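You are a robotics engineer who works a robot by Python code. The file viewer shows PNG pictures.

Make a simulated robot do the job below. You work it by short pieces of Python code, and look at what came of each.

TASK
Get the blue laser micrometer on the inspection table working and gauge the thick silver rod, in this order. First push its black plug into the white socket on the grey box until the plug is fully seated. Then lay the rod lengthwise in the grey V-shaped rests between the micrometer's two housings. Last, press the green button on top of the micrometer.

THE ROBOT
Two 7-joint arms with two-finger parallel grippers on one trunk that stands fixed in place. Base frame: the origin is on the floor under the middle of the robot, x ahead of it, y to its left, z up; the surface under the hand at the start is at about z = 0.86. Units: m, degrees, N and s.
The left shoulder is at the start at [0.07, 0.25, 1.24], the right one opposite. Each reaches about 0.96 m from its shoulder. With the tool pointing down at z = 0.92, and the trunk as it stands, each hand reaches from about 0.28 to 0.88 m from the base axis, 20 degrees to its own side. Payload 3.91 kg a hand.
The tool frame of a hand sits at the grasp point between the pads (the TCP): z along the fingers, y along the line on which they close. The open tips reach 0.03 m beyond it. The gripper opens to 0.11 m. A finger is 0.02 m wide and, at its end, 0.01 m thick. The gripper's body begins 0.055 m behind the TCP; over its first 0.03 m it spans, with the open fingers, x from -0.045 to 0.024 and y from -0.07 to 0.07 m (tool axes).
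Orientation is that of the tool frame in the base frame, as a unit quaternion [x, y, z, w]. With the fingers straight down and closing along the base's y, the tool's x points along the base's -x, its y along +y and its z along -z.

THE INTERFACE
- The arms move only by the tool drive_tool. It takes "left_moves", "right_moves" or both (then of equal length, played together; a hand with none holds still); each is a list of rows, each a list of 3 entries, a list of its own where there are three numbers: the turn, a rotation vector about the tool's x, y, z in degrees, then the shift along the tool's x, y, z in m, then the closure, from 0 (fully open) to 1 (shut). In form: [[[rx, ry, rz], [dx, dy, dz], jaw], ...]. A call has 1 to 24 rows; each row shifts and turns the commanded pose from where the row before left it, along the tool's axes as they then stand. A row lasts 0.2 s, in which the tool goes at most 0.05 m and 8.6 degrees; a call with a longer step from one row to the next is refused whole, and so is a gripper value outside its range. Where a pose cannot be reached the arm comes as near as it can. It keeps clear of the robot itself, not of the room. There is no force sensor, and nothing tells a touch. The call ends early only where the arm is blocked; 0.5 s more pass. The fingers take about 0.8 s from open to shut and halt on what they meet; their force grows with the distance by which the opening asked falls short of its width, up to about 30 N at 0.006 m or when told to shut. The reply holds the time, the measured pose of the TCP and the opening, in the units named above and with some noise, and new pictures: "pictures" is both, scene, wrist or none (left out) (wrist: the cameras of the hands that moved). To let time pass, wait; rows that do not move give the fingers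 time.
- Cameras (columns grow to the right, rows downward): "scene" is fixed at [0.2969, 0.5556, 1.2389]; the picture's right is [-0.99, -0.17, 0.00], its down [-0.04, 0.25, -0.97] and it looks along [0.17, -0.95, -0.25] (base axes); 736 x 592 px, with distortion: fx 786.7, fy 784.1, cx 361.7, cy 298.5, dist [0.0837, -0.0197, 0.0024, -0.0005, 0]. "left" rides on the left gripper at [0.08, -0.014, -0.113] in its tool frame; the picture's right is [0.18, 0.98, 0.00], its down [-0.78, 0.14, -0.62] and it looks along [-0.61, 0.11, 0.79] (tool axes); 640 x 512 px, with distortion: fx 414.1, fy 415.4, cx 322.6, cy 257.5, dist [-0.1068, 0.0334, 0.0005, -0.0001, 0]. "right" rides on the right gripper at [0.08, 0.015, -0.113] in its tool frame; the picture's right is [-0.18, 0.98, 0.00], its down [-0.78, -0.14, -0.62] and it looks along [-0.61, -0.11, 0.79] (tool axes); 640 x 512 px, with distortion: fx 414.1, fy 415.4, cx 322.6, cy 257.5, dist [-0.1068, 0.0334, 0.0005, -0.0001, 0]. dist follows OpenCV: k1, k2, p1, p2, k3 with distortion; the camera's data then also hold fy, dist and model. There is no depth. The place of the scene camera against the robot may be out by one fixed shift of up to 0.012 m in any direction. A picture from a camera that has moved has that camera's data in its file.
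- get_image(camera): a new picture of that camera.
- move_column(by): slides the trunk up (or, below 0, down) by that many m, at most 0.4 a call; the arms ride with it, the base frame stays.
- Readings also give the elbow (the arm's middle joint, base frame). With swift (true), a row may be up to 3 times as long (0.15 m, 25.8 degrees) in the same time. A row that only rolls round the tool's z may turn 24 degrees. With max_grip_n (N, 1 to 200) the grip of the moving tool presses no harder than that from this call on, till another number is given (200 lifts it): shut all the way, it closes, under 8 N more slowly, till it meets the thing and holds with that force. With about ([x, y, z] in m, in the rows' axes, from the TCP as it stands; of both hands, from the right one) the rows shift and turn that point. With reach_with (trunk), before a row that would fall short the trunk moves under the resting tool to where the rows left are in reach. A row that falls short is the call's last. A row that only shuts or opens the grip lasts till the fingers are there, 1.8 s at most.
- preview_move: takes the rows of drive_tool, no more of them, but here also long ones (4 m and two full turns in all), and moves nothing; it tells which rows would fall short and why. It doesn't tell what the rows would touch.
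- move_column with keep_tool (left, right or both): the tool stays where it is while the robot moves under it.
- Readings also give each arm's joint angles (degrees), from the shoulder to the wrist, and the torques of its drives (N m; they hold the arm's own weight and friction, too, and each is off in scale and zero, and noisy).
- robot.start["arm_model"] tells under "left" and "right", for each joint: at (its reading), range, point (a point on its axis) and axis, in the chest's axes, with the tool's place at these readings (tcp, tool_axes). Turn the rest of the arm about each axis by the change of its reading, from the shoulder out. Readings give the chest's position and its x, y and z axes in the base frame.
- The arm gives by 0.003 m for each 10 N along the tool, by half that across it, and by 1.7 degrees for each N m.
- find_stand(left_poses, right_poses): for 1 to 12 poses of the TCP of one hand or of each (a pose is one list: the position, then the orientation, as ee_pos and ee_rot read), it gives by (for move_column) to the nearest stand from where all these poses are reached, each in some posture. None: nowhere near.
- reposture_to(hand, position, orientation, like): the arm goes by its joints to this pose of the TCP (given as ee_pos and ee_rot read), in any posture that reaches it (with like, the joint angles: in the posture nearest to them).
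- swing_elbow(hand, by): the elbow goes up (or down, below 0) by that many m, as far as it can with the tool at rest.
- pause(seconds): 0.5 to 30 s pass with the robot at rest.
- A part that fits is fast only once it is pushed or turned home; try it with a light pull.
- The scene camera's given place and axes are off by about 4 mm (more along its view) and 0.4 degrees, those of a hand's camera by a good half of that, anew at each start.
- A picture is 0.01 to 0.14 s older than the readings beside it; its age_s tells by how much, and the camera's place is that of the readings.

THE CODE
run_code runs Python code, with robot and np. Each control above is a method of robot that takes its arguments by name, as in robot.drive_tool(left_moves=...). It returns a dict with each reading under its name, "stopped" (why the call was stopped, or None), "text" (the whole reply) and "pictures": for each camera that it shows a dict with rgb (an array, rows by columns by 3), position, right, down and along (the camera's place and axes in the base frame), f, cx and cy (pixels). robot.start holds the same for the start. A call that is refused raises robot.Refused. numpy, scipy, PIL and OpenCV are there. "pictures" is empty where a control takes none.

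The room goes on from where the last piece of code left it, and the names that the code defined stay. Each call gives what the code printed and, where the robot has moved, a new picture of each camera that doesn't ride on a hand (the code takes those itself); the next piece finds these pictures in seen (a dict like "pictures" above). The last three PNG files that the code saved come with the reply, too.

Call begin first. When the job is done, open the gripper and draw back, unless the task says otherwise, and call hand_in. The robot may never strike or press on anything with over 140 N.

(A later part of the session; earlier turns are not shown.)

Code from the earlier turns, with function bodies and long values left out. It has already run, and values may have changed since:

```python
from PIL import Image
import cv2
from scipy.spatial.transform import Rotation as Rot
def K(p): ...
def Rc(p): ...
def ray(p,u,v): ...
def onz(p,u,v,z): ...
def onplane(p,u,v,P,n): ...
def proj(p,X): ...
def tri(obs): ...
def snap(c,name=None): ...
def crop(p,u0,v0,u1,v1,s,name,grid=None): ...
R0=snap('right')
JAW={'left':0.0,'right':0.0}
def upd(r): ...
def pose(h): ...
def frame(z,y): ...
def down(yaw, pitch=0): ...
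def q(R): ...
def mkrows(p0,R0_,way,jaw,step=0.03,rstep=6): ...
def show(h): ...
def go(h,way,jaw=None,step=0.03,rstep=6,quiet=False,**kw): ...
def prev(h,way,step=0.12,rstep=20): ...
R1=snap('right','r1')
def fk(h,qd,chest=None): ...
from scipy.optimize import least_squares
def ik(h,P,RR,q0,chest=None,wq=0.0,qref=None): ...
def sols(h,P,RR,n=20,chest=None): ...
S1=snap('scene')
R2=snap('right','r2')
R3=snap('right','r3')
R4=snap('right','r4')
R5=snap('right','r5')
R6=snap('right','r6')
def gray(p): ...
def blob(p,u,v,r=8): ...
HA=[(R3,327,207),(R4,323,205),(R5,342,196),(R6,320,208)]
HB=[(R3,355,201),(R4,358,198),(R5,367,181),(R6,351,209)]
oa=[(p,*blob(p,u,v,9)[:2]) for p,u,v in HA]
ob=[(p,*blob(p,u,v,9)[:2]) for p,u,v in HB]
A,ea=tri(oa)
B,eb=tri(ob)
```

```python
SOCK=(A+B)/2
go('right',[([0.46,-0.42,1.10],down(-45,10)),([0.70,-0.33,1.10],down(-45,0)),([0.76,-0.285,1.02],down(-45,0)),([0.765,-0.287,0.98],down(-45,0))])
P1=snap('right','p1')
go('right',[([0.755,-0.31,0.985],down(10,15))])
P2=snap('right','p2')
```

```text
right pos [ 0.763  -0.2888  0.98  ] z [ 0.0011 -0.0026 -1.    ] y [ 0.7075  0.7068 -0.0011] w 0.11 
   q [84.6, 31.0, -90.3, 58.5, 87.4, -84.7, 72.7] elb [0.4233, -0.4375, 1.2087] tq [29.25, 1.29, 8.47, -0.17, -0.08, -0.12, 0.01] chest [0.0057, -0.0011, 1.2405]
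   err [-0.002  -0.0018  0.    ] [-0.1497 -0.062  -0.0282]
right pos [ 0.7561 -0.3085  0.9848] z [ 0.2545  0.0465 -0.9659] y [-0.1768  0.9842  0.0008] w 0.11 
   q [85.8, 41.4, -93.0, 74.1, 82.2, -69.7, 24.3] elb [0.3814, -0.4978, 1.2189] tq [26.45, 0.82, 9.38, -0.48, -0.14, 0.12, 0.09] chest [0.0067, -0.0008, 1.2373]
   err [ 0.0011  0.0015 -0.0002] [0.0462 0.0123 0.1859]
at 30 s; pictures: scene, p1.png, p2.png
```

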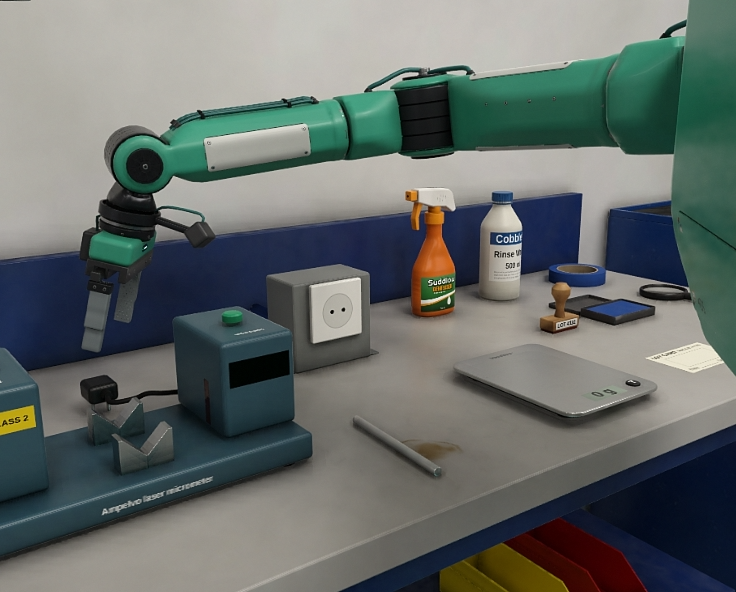

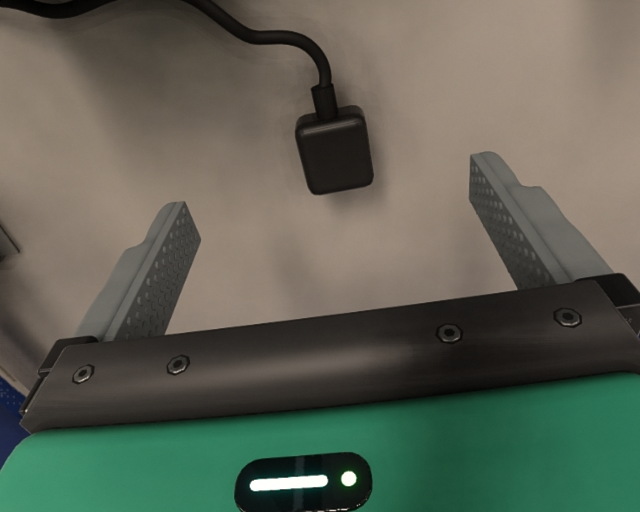

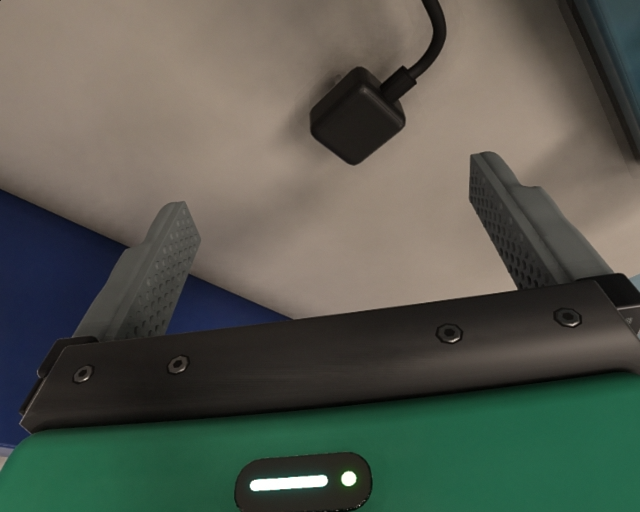

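```python
go('right',[([0.735,-0.325,0.98],down(40,30)),([0.73,-0.33,0.94],down(45,35))])
P3=snap('right','p3')
def gam(p,g=0.55): return (255*(p['rgb']/255.)**g).astype(np.uint8)
crop(gam(P1),260,60,410,210,6,'a',10)
```

```text
right pos [ 0.728  -0.3305  0.9408] z [ 0.4036  0.4068 -0.8196] y [-0.7077  0.7065  0.0022] w 0.11 
   q [73.2, 53.1, -84.9, 80.5, 94.8, -47.0, -23.4] elb [0.3142, -0.5574, 1.1654] tq [23.81, 5.11, 10.42, 1.09, 0.05, 0.53, 0.01] chest [0.0066, -0.0013, 1.2373]
   err [-0.002  -0.0005  0.0008] [0.0599 0.1169 0.0481]
at 32 s; pictures: scene, p3.png, a.png
```

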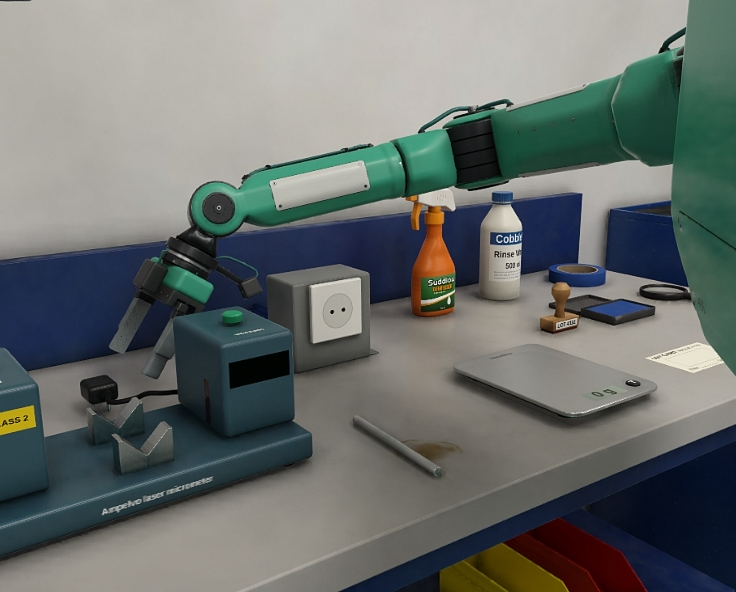

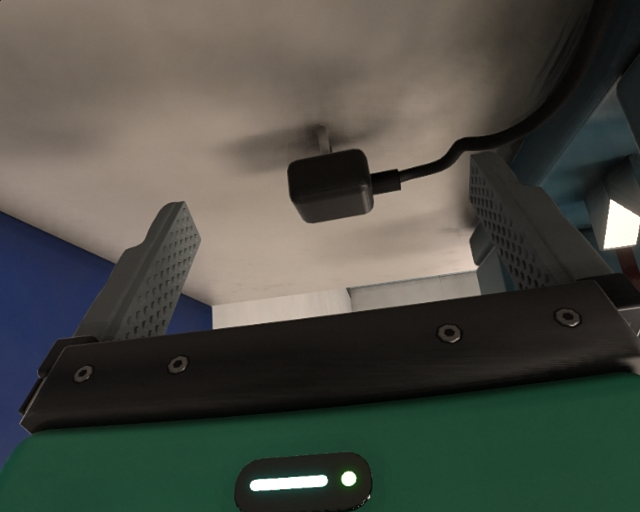

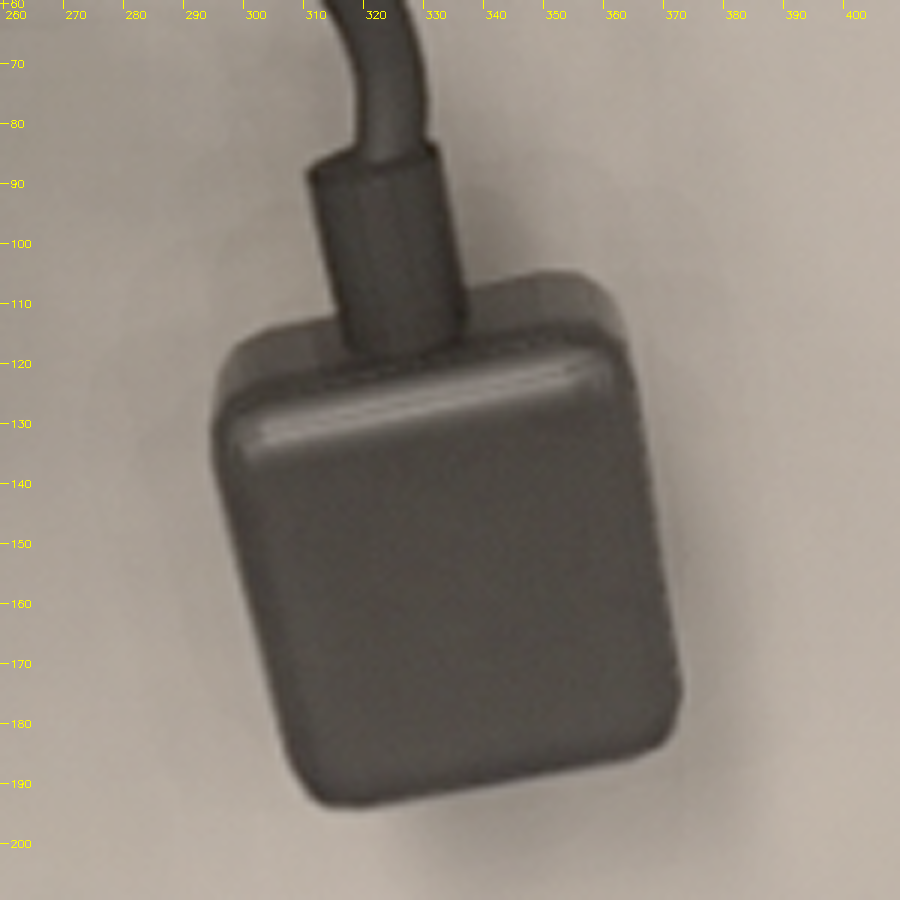

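```python
from scipy.ndimage import map_coordinates, gaussian_filter
def rays(p,uv):
    xy=cv2.undistortPointsIter(np.array(uv,float).reshape(-1,1,2),K(p),np.array(p['dist'],float),None,None,(cv2.TERM_CRITERIA_COUNT|cv2.TERM_CRITERIA_EPS,50,1e-9))[:,0]
    d=np.c_[xy,np.ones(len(xy))]@Rc(p).T;return np.array(p['position'],float),d/np.linalg.norm(d,axis=1)[:,None]
def outline(p,c,rmax,skip,n=90,thr=None):
    g=gaussian_filter(gray(p),0.6);out=[]
    for a in np.arange(n)*360/n:
        if any(lo<=a<=hi for lo,hi in skip): continue
        t=np.arange(8,rmax,0.25);u=c[0]+t*np.cos(np.radians(a));v=c[1]+t*np.sin(np.radians(a))
        s=map_coordinates(g,[v,u],order=1);d=np.gradient(s)
        k=np.where(d>0.5*d.max())[0][-1];k=max(0,k-6)+np.argmax(d[max(0,k-6):k+2])
        out.append((u[k],v[k]))
    return np.array(out)
OL=[(P1,outline(P1,(334,152),56,[(235,285)])),(P2,outline(P2,(357,116),56,[(290,345),(225,250)])),(P3,outline(P3,(330,186),56,[(325,360),(0,15),(250,285)])),(R1,outline(R1,(382,89),38,[(250,300)]))]
def sdbox(X,h): 
    d=np.abs(X)-h;return np.linalg.norm(np.maximum(d,0),axis=-1)+np.minimum(d.max(-1),0)
def resid(x):
    c=x[:3];R=Rot.from_euler('ZYX',x[3:6],degrees=True).as_matrix();h=x[6:9]/2-x[9];res=[]
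    for p,uv in OL:
        o,d=rays(p,uv);t0=d@(c-o);ts=t0[:,None]+np.linspace(-.03,.03,121)[None]
        X=(o+d[:,None,:]*ts[...,None]-c)@R
        res.append((sdbox(X,h).min(1)-x[9])*1000)
    return np.concatenate(res)
x0=np.array([.77,-.292,.892,-45,0,0,.038,.031,.02,.004])
s=least_squares(resid,x0,loss='soft_l1',f_scale=0.3,x_scale=[.001]*3+[1]*3+[.001]*4);print(s.x,np.std(s.fun),np.median(np.abs(s.fun)))
PL=s.x
ims=[]
for p,uv in OL:
    c=uv.mean(0).astype(int);im=crop(gam(p),c[0]-75,max(0,c[1]-75),c[0]+75,max(0,c[1]-75)+150,4,'tmp')
    for u,v in uv: cv2.circle(im,(int((u-c[0]+75+.5)*4),int((v-max(0,c[1]-75)+.5)*4)),2,(255,0,0),-1)
    ims.append(im)
import os;os.remove('tmp.png')
Image.fromarray(np.vstack([np.hstack(ims[:2]),np.hstack(ims[2:])])).save('a.png')
```

```text
[  0.7719  -0.2875   0.8919 -44.5411  -1.393   -6.2217   0.0399   0.0349
   0.0264   0.0065] 0.7797957752110458 0.537739046633597
at 32 s; pictures: a.png
```

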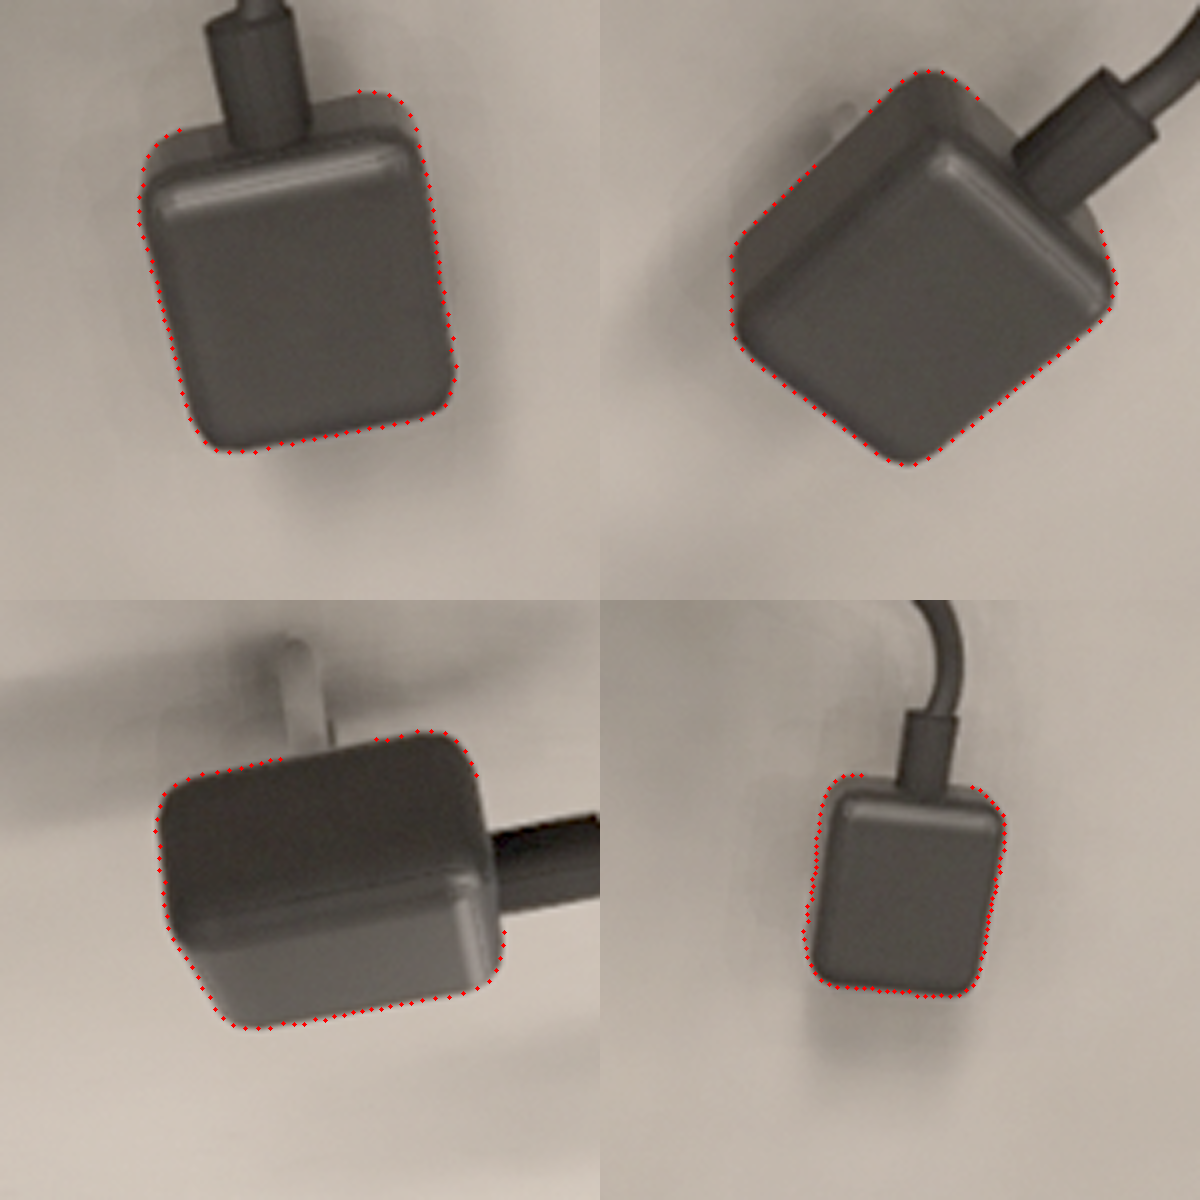

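```python
def resid2(x):
    c=x[:3];R=Rot.from_euler('ZYX',x[3:6],degrees=True).as_matrix();h=x[6:9]/2-x[9];res=[]
    for i,(p,uv) in enumerate(OL):
        o,d=rays(p,uv);o=o+x[10+3*i:13+3*i];t0=d@(c-o);ts=t0[:,None]+np.linspace(-.03,.03,241)[None]
        X=(o+d[:,None,:]*ts[...,None]-c)@R
        res.append((sdbox(X,h).min(1)-x[9])*1000/0.15)
    res.append(x[10:]*1000/0.7)
    return np.concatenate(res)
x0=np.r_[.772,-.2875,.892,-45,0,0,.04,.034,.024,.004,np.zeros(12)]
s=least_squares(resid2,x0,loss='soft_l1',f_scale=2,x_scale=[.001]*3+[1]*3+[.001]*16);print(s.x,np.std(s.fun)*.15,np.median(np.abs(s.fun))*.15)
PL=s.x
print('pin tip',onplane(P3,323.5,122,PL[:3]-0.0095*np.array([.707,.707,0]),np.array([.707,.707,0])))
print('table', tri([(R3,441,112),(R4,464,47),(R5,460,25),(R6,423,136)]))
```

```text
[  0.7716  -0.288    0.8928 -43.4224  -0.8387  -0.2817   0.0392   0.0352
   0.0238   0.0061  -0.0017  -0.0001  -0.0001   0.0002  -0.0012  -0.
   0.0021   0.0004   0.0001  -0.0003   0.0007   0.0001] 0.15636555011402462 0.08808274275994357
pin tip [ 0.7636 -0.2934  0.8588]
table (array([ 0.5845, -0.4425,  0.8626]), array([0.001 , 0.0003, 0.0009, 0.0006]))
at 32 s; pictures: none, as the robot has not moved
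```

```python
HD=-45.2
et=np.array([np.cos(np.radians(HD)),np.sin(np.radians(HD)),0]);es=np.array([-et[1],et[0],0]);ez=np.array([0,0,1.])
def W(s,t,z): return s*es+t*et+z*ez
def stz(P): P=np.array(P);return np.array([P@es,P@et,P[2]])
print(stz(SOCK),stz(PL[:3]))
def totool(h,X): p,R=pose(h);return (np.array(X)-p)@R
p,R=pose('right')
for uv,sg in [((184.5,202),-1),((201,239),-1),((470,156),1),((470,195),1)]:
    print(totool('right',onplane(P3,*uv,p+sg*0.055*R[:,1],R[:,1])))
go('right',[([0.735,-0.325,1.02],down(40,30)),([0.75,-0.31,1.03],down(-45,0))])
way=[(W(0.14,0.68,1.03),down(HD,0)),(W(0.02,0.62,1.02),down(HD,15)),(W(0.02,0.62,0.99),down(HD,50))]
prev('right',way+[(W(0.018,0.62,0.946),down(HD,90)),(W(0.018,0.68,0.946),down(HD,90))])
go('right',way,jaw=0.0)
```

```text
[0.0203 0.71   0.9459] [0.3446 0.7481 0.8928]
[ 0.0075 -0.055   0.0288]
[-0.0111 -0.055   0.0291]
[0.0093 0.055  0.0244]
[-0.0061  0.055   0.0231]
right pos [ 0.7519 -0.3086  1.0297] z [ 0.0026  0.0011 -1.    ] y [0.7119 0.7023 0.0026] w 0.11 
   q [89.9, 35.0, -92.4, 62.8, 90.9, -87.5, 73.2] elb [0.4084, -0.4658, 1.2366] tq [26.57, 1.11, 9.63, -0.64, -0.38, -0.18, -0.02] chest [0.0056, -0.0002, 1.2385]
   err [ 0.0019  0.0014 -0.0003] [ 0.062  -0.1497 -0.3895]
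every row is in reach
right pos [ 0.4503 -0.4275  0.991 ] z [ 0.5419 -0.5436 -0.641 ] y [ 0.7069  0.7074 -0.0023] w 0.11 
   q [81.5, 77.7, -107.0, 139.0, 22.4, -94.6, 113.7] elb [0.1732, -0.6391, 1.2143] tq [10.91, 1.98, 6.94, 2.3, -0.97, -0.42, 0.09] chest [0.004, -0.0005, 1.2377]
   err [-0.0008 -0.0017  0.001 ] [-0.1869 -0.001   0.2202]
at 40 s; pictures: scene
```

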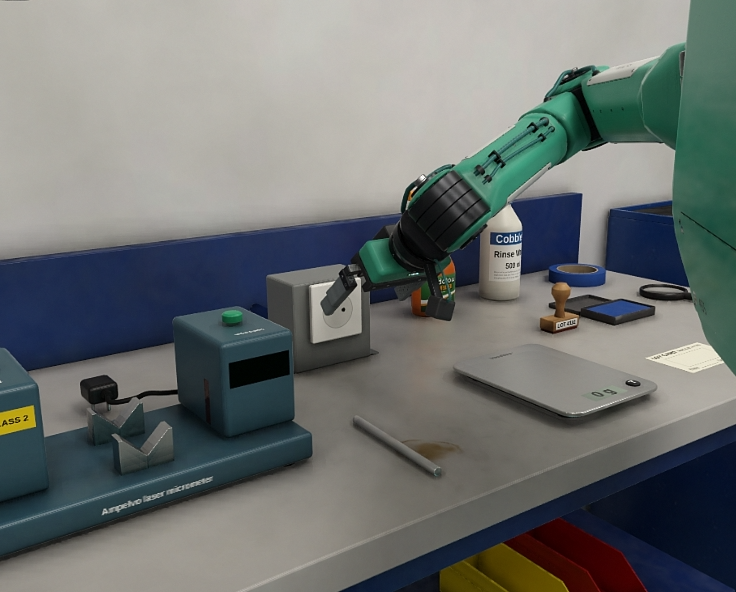

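```python
print('backsplash foot',stz(onz(R1,300,268,.862)),stz(onz(R1,450,279,.862)),stz(onz(P2,100,235,.862)))
tb=stz(onz(R1,300,268,.862))[1]
print('backsplash top',stz(onplane(S1,100,255,W(0,tb,0),et)),stz(onplane(S1,400,214,W(0,tb,0),et)))
go('right',[(W(0.03,0.62,1.04),down(HD,30)),(W(0.05,0.62,1.08),down(HD,0))])
go('right',[(W(0.05,0.62,1.08),down(HD+90,0)),(W(0.05,0.62,1.08),down(HD+180,0))],rstep=8)
HF=HD+180
way=[(W(0.02,0.62,1.02),down(HF,-15)),(W(0.02,0.62,0.99),down(HF,-50))]
prev('right',way+[(W(0.02,0.62,0.946),down(HF,-90)),(W(0.02,0.68,0.946),down(HF,-90))])
go('right',way+[(W(0.02,0.635,0.98),down(HF,-75))])
D1=snap('right','d1')
```

```text
backsplash foot [0.2963 0.9694 0.862 ] [0.4786 0.9653 0.862 ] [0.295  0.9646 0.862 ]
backsplash top [0.2619 0.9694 1.0113] [-0.2924  0.9694  1.0263]
right pos [ 0.4732 -0.4057  1.0819] z [ 0.0004  0.0063 -1.    ] y [0.7075 0.7067 0.0048] w 0.11 
   q [94.2, 77.0, -88.9, 118.7, 93.3, -93.7, 86.8] elb [0.1795, -0.6354, 1.2439] tq [13.25, -0.43, 8.97, -1.15, -0.14, -0.03, 0.07] chest [0.0042, -0.0007, 1.2377]
   err [ 0.0008 -0.001   0.0019] [ 0.3613 -0.0263  0.1718]
right pos [ 0.4734 -0.4042  1.077 ] z [-0.0052 -0.0021 -1.    ] y [-0.7119 -0.7023  0.0052] w 0.11 
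   q [88.8, 76.8, -84.8, 118.7, 91.7, -93.8, -92.8] elb [0.1805, -0.6335, 1.2444] tq [14.26, 0.65, 9.67, 0.39, -0.23, -0.08, 0.15] chest [0.0049, -0.0029, 1.2464]
   err [ 0.001   0.0005 -0.003 ] [-0.1235  0.2995 -0.1895]
every row is in reach
right pos [ 0.4595 -0.4368  0.9816] z [ 0.6827 -0.6847 -0.2551] y [-0.7082 -0.706  -0.0003] w 0.11 
   q [67.4, 71.3, -108.3, 134.6, -10.7, -107.9, -61.0] elb [0.2042, -0.6228, 1.1777] tq [11.82, 6.13, 6.72, 3.65, -0.87, -0.64, 0.11] chest [0.0045, -0.0015, 1.2384]
   err [-0.0021 -0.0003  0.0016] [-0.1423 -0.1688  0.1085]
at 51 s; pictures: scene, d1.png
```

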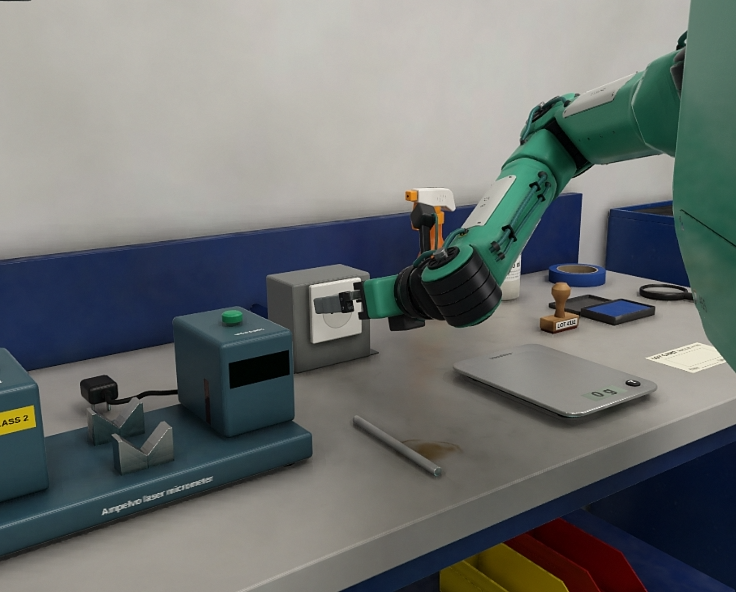

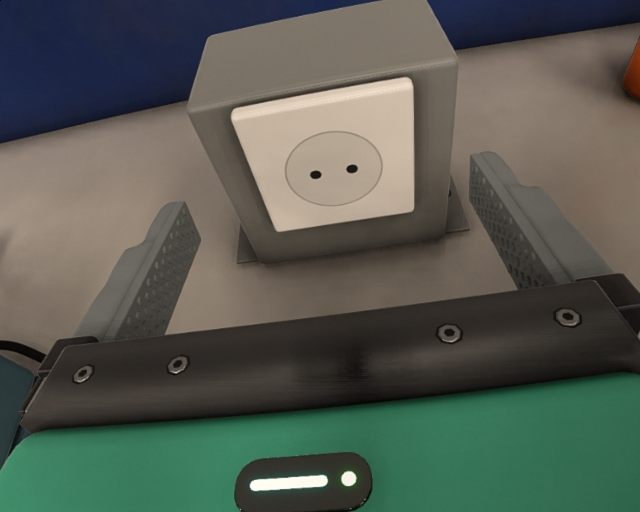

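```python
RI=down(HF,-90)
go('right',[(W(0.02,0.635,0.965),RI)],step=0.015,rstep=3)
D2=snap('right','d2')
S=snap('scene');crop(S,280,180,620,440,3,'a')
```

```text
right pos [ 0.4623 -0.4357  0.9649] z [ 0.7043 -0.7099 -0.0011] y [-0.7099 -0.7043 -0.0026] w 0.11 
   q [58.4, 66.6, -107.3, 127.8, -28.8, -115.4, -60.9] elb [0.2135, -0.6102, 1.1406] tq [11.38, 7.43, 6.36, 4.1, -1.09, -0.61, 0.09] chest [0.0053, -0.0008, 1.2369]
   err [ 0.0007  0.0008 -0.0001] [ 0.1496 -0.0623 -0.0273]
at 52 s; pictures: scene, d2.png, a.png
```

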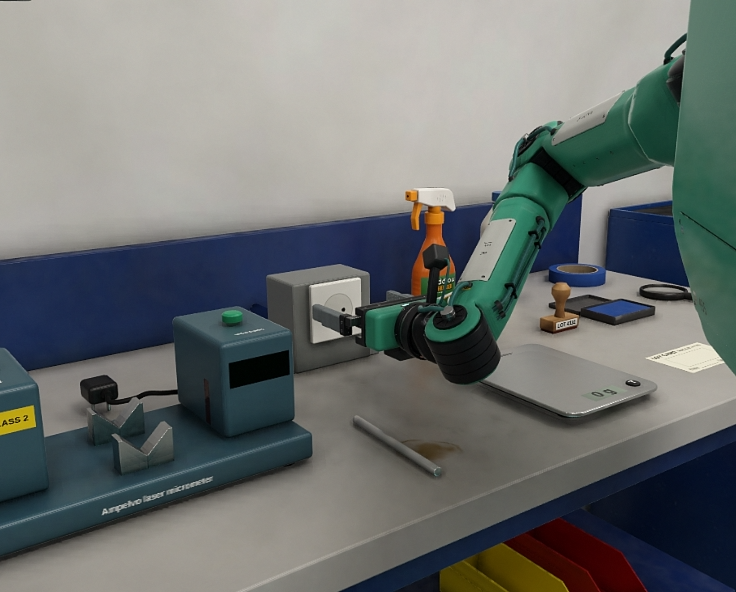

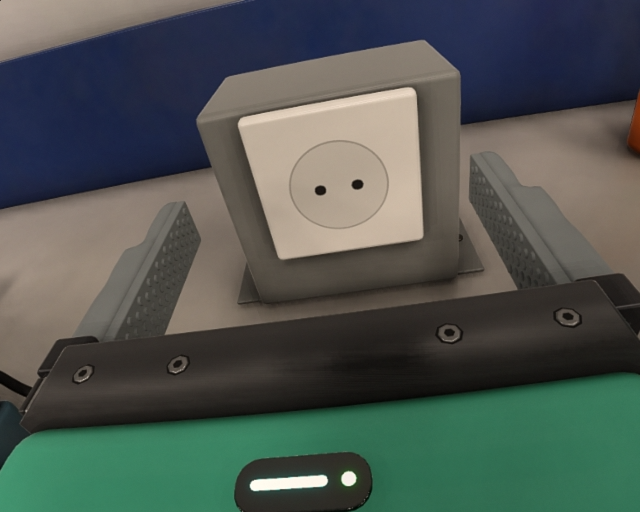

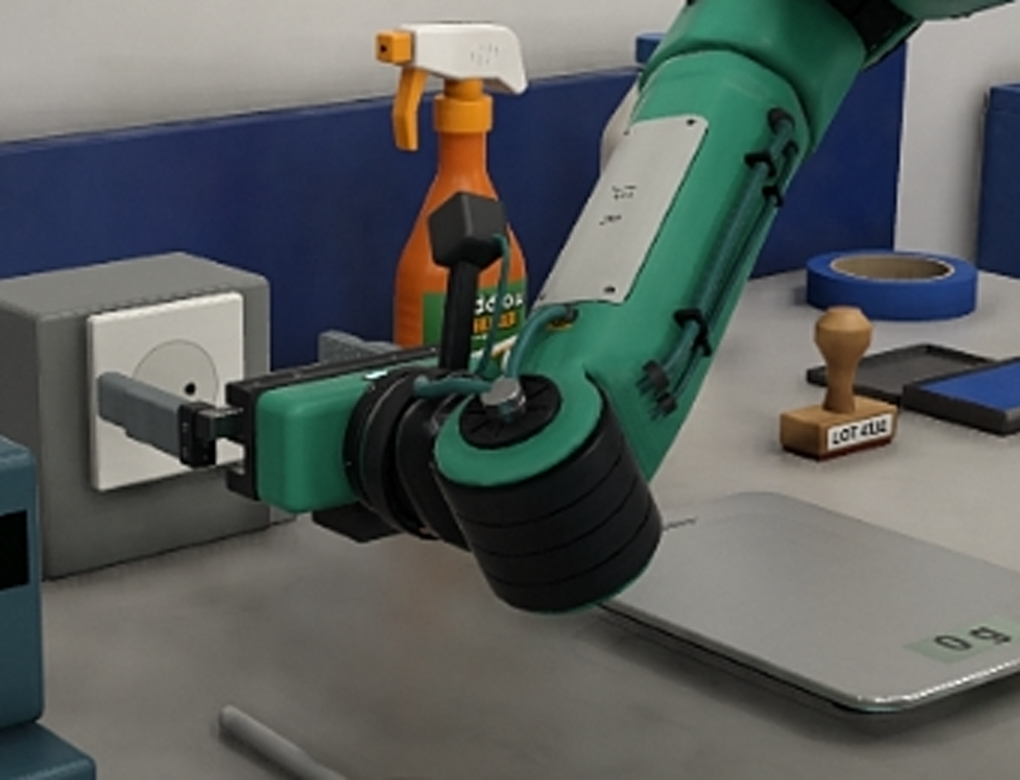

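```python
r=upd(robot.swing_elbow(hand='right',by=-0.07));show('right')
go('right',[(W(0.02,0.635,0.946),RI)],step=0.01,rstep=3)
D3=snap('right','d3');D3pose=pose('right')
go('right',[(W(0.02,0.66,0.946),RI)],step=0.01,rstep=3)
D4=snap('right','d4');D4pose=pose('right')
oa2=[];ob2=[]
for p in (D1,D2,D3,D4):
    uv=proj(p,[A,B]);a=blob(p,*uv[0],11);a=blob(p,*a[:2],10);b=blob(p,*uv[1],11);b=blob(p,*b[:2],10)
    print(uv.ravel(),np.array(a),np.array(b));oa2.append((p,*a[:2]));ob2.append((p,*b[:2]))
print(stz(A),stz(B))
for o in (oa2,ob2,oa+oa2,ob+ob2):
    X,e=tri(o);print(stz(X),e)
```

```text
right pos [ 0.4617 -0.4357  0.9652] z [ 0.7039 -0.7103 -0.0024] y [-0.7103 -0.7039 -0.0021] w 0.11 
   q [22.3, 65.6, -65.9, 127.5, -40.0, -106.6, -74.4] elb [0.1489, -0.6051, 1.0728] tq [9.82, 13.71, 6.69, 4.49, -1.17, -0.24, 0.17] chest [0.0039, -0.0016, 1.2394]
right pos [ 0.4624 -0.4369  0.9455] z [ 0.7052 -0.709   0.0042] y [-0.709  -0.7052  0.0028] w 0.11 
   q [21.3, 64.4, -66.9, 124.8, -41.7, -106.0, -72.8] elb [0.1474, -0.6024, 1.0672] tq [9.06, 12.78, 6.09, 5.46, -1.03, -0.52, 0.09] chest [0.0042, -0.0016, 1.2394]
   err [ 0.0008 -0.0004 -0.0005] [-0.2867 -0.0562  0.0475]
right pos [ 0.4788 -0.4554  0.9451] z [ 0.7052 -0.709  -0.0042] y [-0.709  -0.7052 -0.0028] w 0.11 
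   q [22.1, 65.8, -65.4, 122.7, -38.9, -102.5, -71.3] elb [0.1447, -0.6097, 1.074] tq [9.78, 12.95, 6.99, 4.4, -1.17, -0.5, 0.01] chest [0.0041, -0.0015, 1.2394]
   err [-0.0004 -0.0012 -0.0009] [0.2867 0.0562 0.0475]
[344.4771 168.5889 308.113  174.4741] [351.5796 168.4544   9.689 ] [315.2938 174.3655   9.5534]
[348.5182 184.2606 311.5917 190.1841] [357.054  184.0625  10.6909] [320.024  189.9948  10.4636]
[344.8058 148.0306 305.771  154.394 ] [350.1807 151.0859  11.645 ] [311.087  157.5553  11.3633]
[341.8214 171.3162 297.9679 178.5095] [350.8759 174.5104  12.8148] [307.4354 181.6809  12.6611]
[0.0108 0.7101 0.9459] [0.0298 0.71   0.9459]
[0.0074 0.713  0.9428] [0.0002 0.0011 0.0011 0.0005]
[0.0267 0.713  0.9427] [0.0002 0.0011 0.0012 0.0006]
[0.0088 0.7121 0.9439] [0.0021 0.0017 0.0004 0.0027 0.0016 0.0023 0.0009 0.0019]
[0.028  0.7123 0.9438] [0.0021 0.0017 0.0004 0.0027 0.0017 0.0022 0.0009 0.002 ]
at 56 s; pictures: scene, d3.png, d4.png
```

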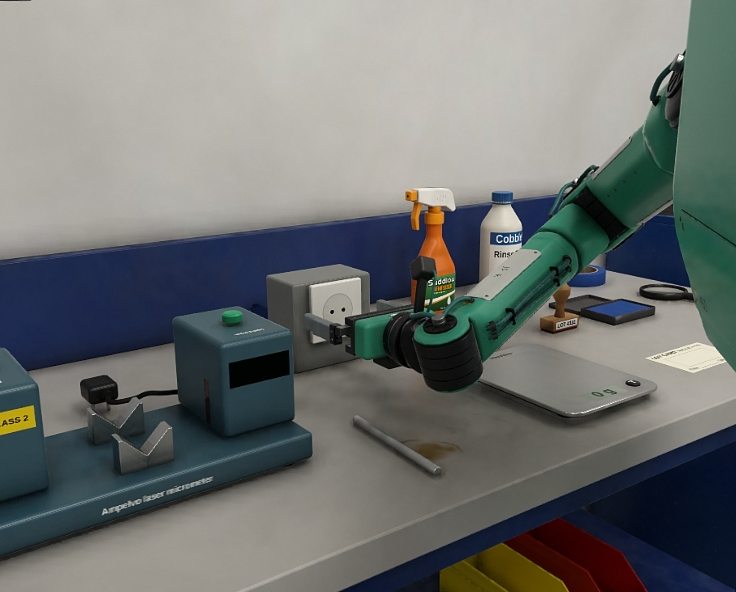

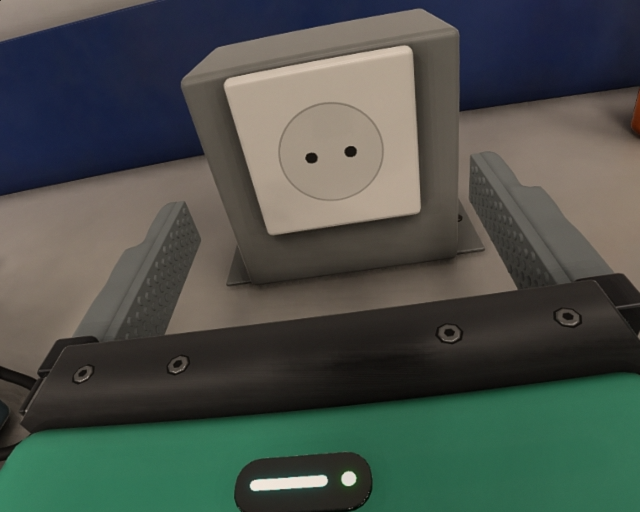

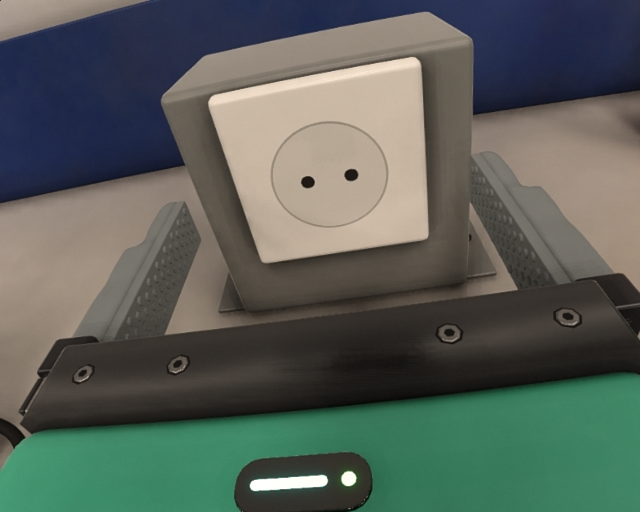

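```python
ps=[snap('right') for i in range(6)]
print(np.array([p['position'] for p in ps]));print(np.array([p['along'] for p in ps]))
print([np.round(blob(p,351,174.5,10)[:2],2) for p in ps])
rs=[upd(robot.pause(seconds=0.5)) for i in range(4)]
print([(r['right_ee_pos'],r['right_ee_rot']) for r in rs])
crop(gam(D4,0.7),130,180,230,280,8,'a',10);crop(gam(D3,0.7),450,130,550,230,8,'b',10)
```

```text
[[ 0.3911 -0.3875  1.0255]
 [ 0.3911 -0.3875  1.0255]
 [ 0.3911 -0.3875  1.0255]
 [ 0.3911 -0.3875  1.0255]
 [ 0.3911 -0.3875  1.0255]
 [ 0.3911 -0.3875  1.0255]]
[[ 0.6325 -0.4785 -0.6091]
 [ 0.6325 -0.4785 -0.6091]
 [ 0.6325 -0.4785 -0.6091]
 [ 0.6325 -0.4785 -0.6091]
 [ 0.6325 -0.4785 -0.6091]
 [ 0.6325 -0.4785 -0.6091]]
[array([350.87, 174.51]), array([350.87, 174.51]), array([350.88, 174.51]), array([350.88, 174.51]), array([350.88, 174.51]), array([350.87, 174.51])]
[([0.4787, -0.455, 0.9448], [0.654, -0.273, 0.652, 0.27]), ([0.4787, -0.455, 0.9448], [0.654, -0.272, 0.652, 0.269]), ([0.4787, -0.455, 0.9448], [0.655, -0.273, 0.652, 0.269]), ([0.4787, -0.455, 0.9448], [0.654, -0.272, 0.652, 0.269])]
at 58 s; pictures: scene, a.png, b.png
```

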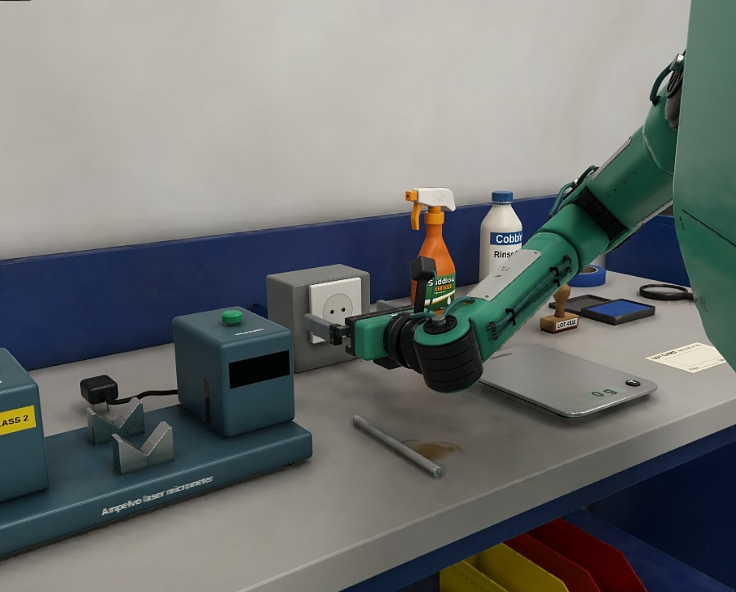

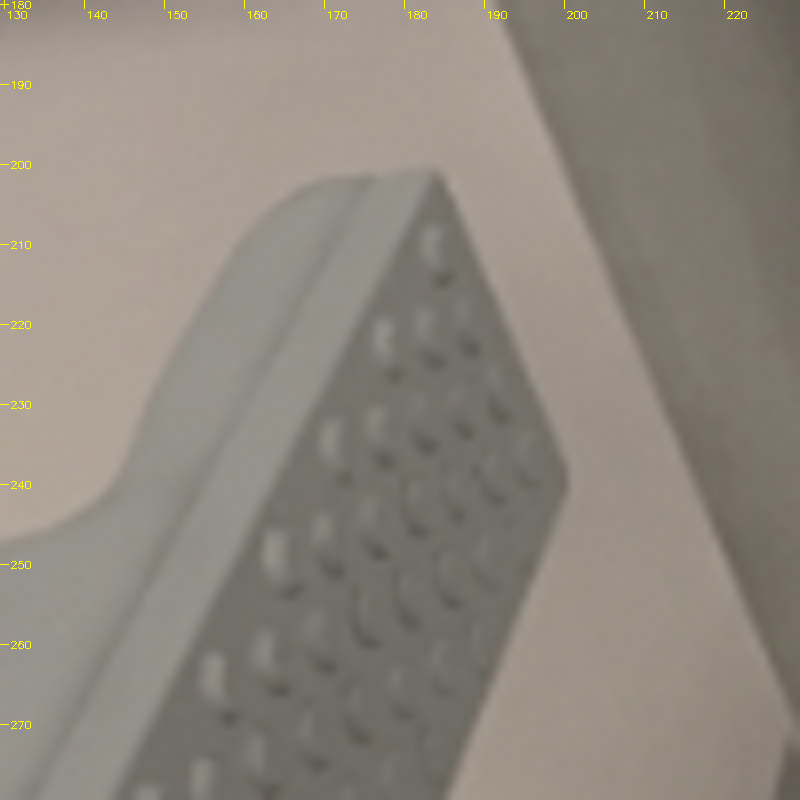

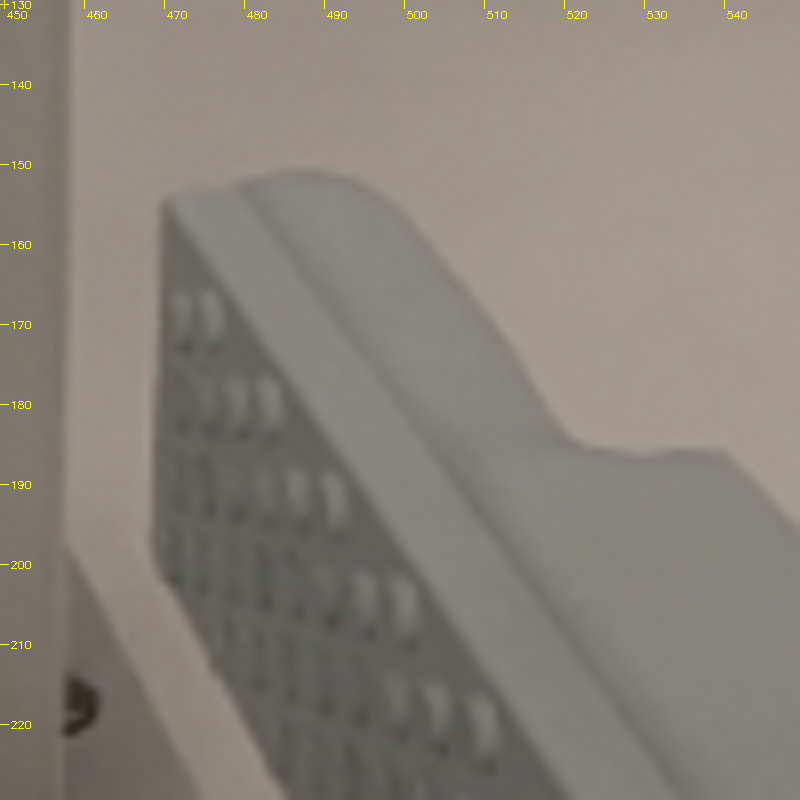

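```python
def camtool(p,ps): 
    P,R=ps;return (np.array(p['position'])-P)@R, R.T@Rc(p)
cts=[camtool(R0,(np.array(robot.start['right_ee_pos']),Rot.from_quat(robot.start['right_ee_rot']).as_matrix())),camtool(D3,D3pose),camtool(D4,D4pose),camtool(snap('right'),pose('right'))]
CT={'right':(np.mean([c[0] for c in cts],0),Rot.from_matrix([c[1] for c in cts]).mean().as_matrix())}
print([c[0] for c in cts],CT['right'])
def mkcam(p,pos,R):
    d=dict(p);d['position']=pos;d['right'],d['down'],d['along']=R.T;return d
def corr(p,e,w=None):
    R=Rc(p);pos=np.array(p['position'],float)
    pos2=pos+R@e[:3]/1000;R2=R@Rot.from_rotvec(np.radians(e[3:6])).as_matrix()
    if w is not None:
        pos2=pos2+w[:3]/1000;R2=Rot.from_rotvec(np.radians(w[3:6])).as_matrix()@R2
    return mkcam(p,pos2,R2)
VW=dict(R1=R1,R2=R2,R3=R3,R4=R4,R5=R5,R6=R6,D1=D1,D2=D2,D3=D3,D4=D4,P1=P1,P2=P2,P3=P3)
OBS=[]
for n,o1,o2 in zip(['R3','R4','R5','R6','D1','D2','D3','D4'],oa+oa2,ob+ob2): OBS+= [(n,0,o1[1],o1[2],.15),(n,1,o2[1],o2[2],.15)]
for n,u,v in [('R1',90,64),('R2',265,239),('R3',432,149),('R4',446,83),('R5',474,69)]: OBS.append((n,2,u,v,1.))
for i,n in enumerate(['P1','P2','P3','R1']):
    u,v=proj(VW[n],PL[:3]-PL[10+3*i:13+3*i])[0];OBS.append((n,3,u,v,.4))
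names=list(VW)
FC=[((184.3,200.3),(1,-1)),((201,239.3),(-1,-1)),((469.8,154),(1,1)),((468.3,198.3),(-1,1))]
toolcam=mkcam(D4,*CT['right'])
def ba(x):
    e=x[:6];pts=x[6:18].reshape(4,3);xf,zf=x[18:20];w=x[20:].reshape(-1,6)
    cams={n:corr(VW[n],e,w[i]) for i,n in enumerate(names)}
    res=[(proj(cams[n],pts[k])[0]-[u,v])/sg for n,k,u,v,sg in OBS]
    tc=corr(toolcam,e)
    res+=[(proj(tc,[sx*xf,sy*0.055,zf])[0]-uv)/0.7 for uv,(sx,sy) in FC]
    res+=[e/[2,2,2,.25,.25,.25],(w/[.6,.6,.6,.12,.12,.12]).ravel()]
    return np.concatenate(res)
x0=np.r_[np.zeros(6),A,B,[0.6026,-0.4728,0.8653],PL[:3],.009,.028,np.zeros(6*len(names))]
s=least_squares(ba,x0,x_scale=np.r_[np.ones(6),np.ones(14)*.001,np.ones(6*len(names))])
print('cost',s.cost,'e',s.x[:6],'fing',s.x[18:20]);print([stz(X) for X in s.x[6:18].reshape(4,3)])
for n,w in zip(names,s.x[20:].reshape(-1,6)): print(n,np.round(w,2))
print(s.fun[2*len(OBS):2*len(OBS)+8])
ER=s.x[:6];BA=s.x
```

```text
[array([ 0.0798,  0.0151, -0.1135]), array([ 0.0803,  0.0134, -0.1123]), array([ 0.08  ,  0.0141, -0.1103]), array([ 0.08  ,  0.0138, -0.1102])] (array([ 0.08  ,  0.0141, -0.1116]), array([[-0.1773, -0.7752, -0.6063],
       [ 0.9841, -0.1398, -0.1091],
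       [-0.0002, -0.616 ,  0.7877]]))
cost 11.234576331140023 e [-1.0156  0.0519  0.7632  0.0958 -0.0757  0.0069] fing [0.0095 0.0296]
[array([0.009 , 0.711 , 0.9444]), array([0.028 , 0.7111, 0.9444]), array([0.0931, 0.7605, 0.8639]), array([0.344 , 0.7486, 0.8921])]
R1 [ 0.18  0.4   0.15  0.08 -0.04  0.02]
R2 [ 0.14 -0.08  0.04 -0.03 -0.04  0.02]
R3 [-0.39 -0.3   0.02 -0.02  0.04 -0.06]
R4 [-0.21 -0.06  0.   -0.01  0.03 -0.02]
R5 [ 0.59  0.03 -0.05 -0.   -0.05  0.09]
R6 [-0.4  -0.18 -0.52  0.02  0.11 -0.06]
D1 [ 0.07  0.33 -0.12  0.05 -0.    0.03]
D2 [ 0.4   0.6  -0.41  0.07  0.02  0.1 ]
D3 [-0.15 -0.62  0.25 -0.05 -0.02 -0.08]
D4 [ 0.1   0.37  0.7  -0.02 -0.07  0.04]
P1 [-0.46  0.01 -0.13  0.01  0.07 -0.02]
P2 [-0.07 -0.4  -0.1  -0.05  0.02 -0.03]
P3 [ 0.19 -0.1   0.16  0.01 -0.03 -0.03]
[ 0.6394  0.2107  0.5827 -0.1463 -0.0699  0.0245  0.2347  0.4245]
at 58 s; pictures: none, as the robot has not moved
```

```python
CT['right']=(np.array([0.0798,0.0148,-0.113]),CT['right'][1])
A=BA[6:9];B=BA[9:12];SOCK=(A+B)/2;PC=BA[15:18].copy()
def rsnap(name=None): return corr(snap('right',name),ER)
def camtcp(h='right'):
    p=snap(h);R=Rc(p)@CT[h][1].T;return np.array(p['position'])-R@CT[h][0],R
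go('right',[(W(0.02,0.63,0.965),RI),(W(0.02,0.62,0.99),down(HF,-50)),(W(0.02,0.62,1.03),down(HF,-15)),(W(0.14,0.68,1.06),down(HF,0))])
```

```text
right pos [ 0.5804 -0.384   1.061 ] z [-0.0026 -0.0011 -1.    ] y [-0.7093 -0.7049  0.0026] w 0.11 
   q [64.1, 57.8, -52.9, 100.8, 78.7, -106.8, -98.0] elb [0.2809, -0.5811, 1.1502] tq [19.98, 7.38, 9.63, 1.35, -0.23, -0.03, -0.04] chest [0.0058, -0.0003, 1.2378]
   err [ 0.0019 -0.0001  0.001 ] [-0.0618  0.1499  0.022 ]
at 62 s; pictures: scene
```

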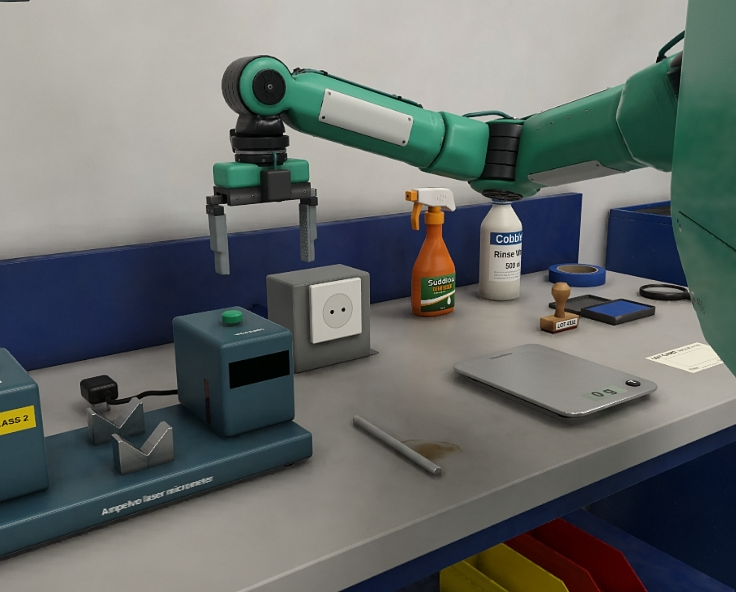

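```python
r=upd(robot.swing_elbow(hand='right',by=0.05))
RG=down(136.6,0)
go('right',[(PC+[0,0,0.16],RG),(PC+[0,0,0.07],RG)],jaw=0.4)
G1=rsnap('g1');print(camtcp())
print(proj(G1,PC))
```

```text
right pos [ 0.7716 -0.29    0.9633] z [-0.0048  0.0041 -1.    ] y [-0.6888 -0.7249  0.0004] w 0.0663 
   q [77.6, 29.0, -77.2, 54.9, 77.4, -89.0, -111.5] elb [0.4237, -0.4278, 1.1673] tq [29.79, 1.13, 7.8, 2.4, -0.19, -0.16, 0.01] chest [0.0049, -0.0015, 1.2386]
   err [-0.     -0.0012  0.0012] [ 0.2335  0.2769 -0.139 ]
(array([ 0.7709, -0.2895,  0.9614]), array([[ 0.7231, -0.6907, -0.0018],
       [-0.6907, -0.7231,  0.0015],
       [-0.0023,  0.0001, -1.    ]]))
[[322.1448 154.6857]]
at 66 s; pictures: scene, g1.png
```

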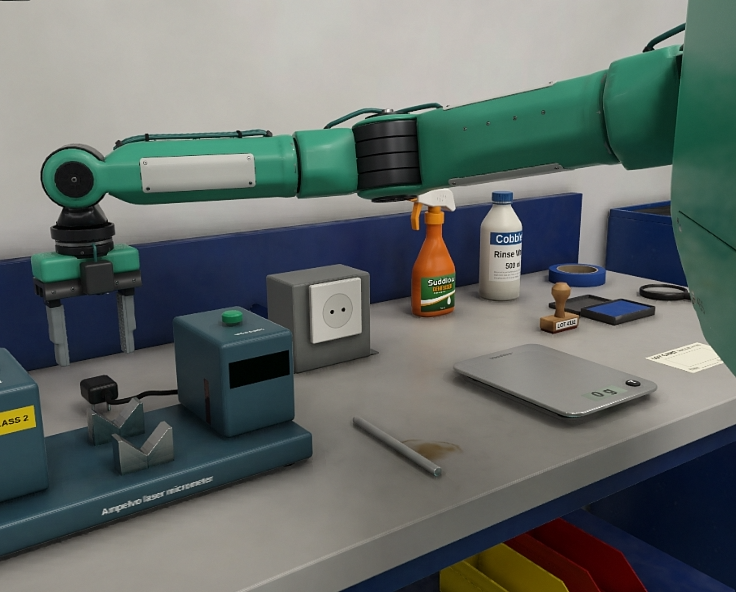

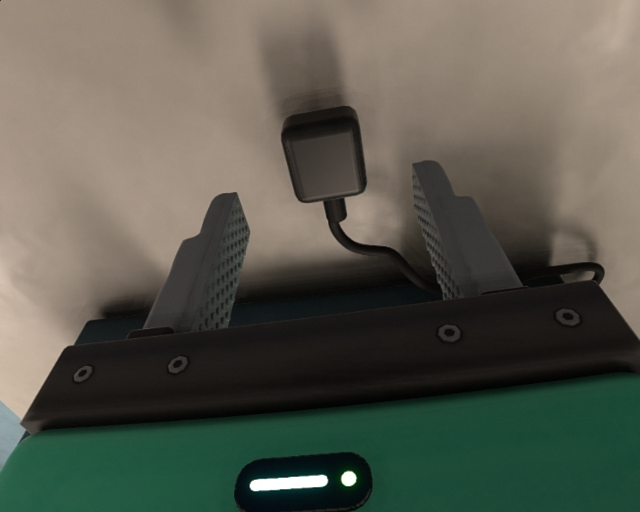

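```python
def outline2(p,c,rmax,skip,n=90):
    pp=dict(rgb=gam(p,0.5));return outline(pp,c,rmax,skip,n)
OL=[(corr(p,ER),uv) for p,uv in OL[:4]]+[(G1,outline(G1,(323,154),62,[(60,95)]))]
x0=np.r_[PC,-43.4,0,0,.039,.035,.024,.005,np.zeros(15)]
s=least_squares(resid2,x0,loss='soft_l1',f_scale=2,x_scale=[.001]*3+[1]*3+[.001]*19);print(s.x,np.std(s.fun)*.15,np.median(np.abs(s.fun))*.15)
PL=s.x;PC=PL[:3].copy()
def rel(h,d=(0,0,0),rv=(0,0,0),n=1,jaw=None,hold=0,quiet=False,**kw):
    # relative move: d in base axes (m), rv in base axes (deg)
    if jaw is not None: JAW[h]=jaw
    p,R=pose(h);RR=Rot.from_rotvec(np.radians(rv)).as_matrix()@R
    rows=mkrows(p,R,[(p+np.array(d,float),RR)],JAW[h],step=max(1e-6,np.linalg.norm(d)/n*1.0001),rstep=max(1e-6,np.linalg.norm(rv)/n*1.0001))
    rows+=[[[0,0,0],[0,0,0],JAW[h]]]*hold
    r=upd(robot.drive_tool(**{h+'_moves':rows},pictures='none',**kw))
    if r['stopped'] or 'reach' in r['text']: print('NOTE',r['stopped'],r['text'])
    if not quiet: show(h)
    return r
P,R=camtcp()
rel('right',np.r_[PC[:2]-P[:2],0.935-P[2]],n=3)
G2=rsnap('g2');P,R=camtcp();print(P,(PC-P)@R)
```

```text
[  0.7709  -0.2891   0.8927 -43.4677  -0.8218  -0.2408   0.0391   0.0351
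   0.0236   0.0061  -0.0013  -0.0005  -0.0002  -0.0004  -0.0009  -0.0002
   0.0007   0.0004   0.0002   0.0002   0.0007  -0.0003   0.0005   0.0003
   0.0005] 0.14778957877139542 0.0849778195221515
right pos [ 0.7708 -0.2891  0.9348] z [-0.0048  0.0041 -1.    ] y [-0.6888 -0.7249  0.0004] w 0.0663 
   q [75.6, 28.2, -77.3, 53.3, 76.5, -86.9, -112.2] elb [0.4233, -0.4223, 1.1544] tq [29.72, 2.13, 7.2, 2.19, -0.29, -0.02, 0.09] chest [0.0049, -0.0013, 1.2386]
[ 0.7728 -0.2876  0.9345] [-0.0001  0.0024  0.0417]
at 67 s; pictures: scene, g2.png
```

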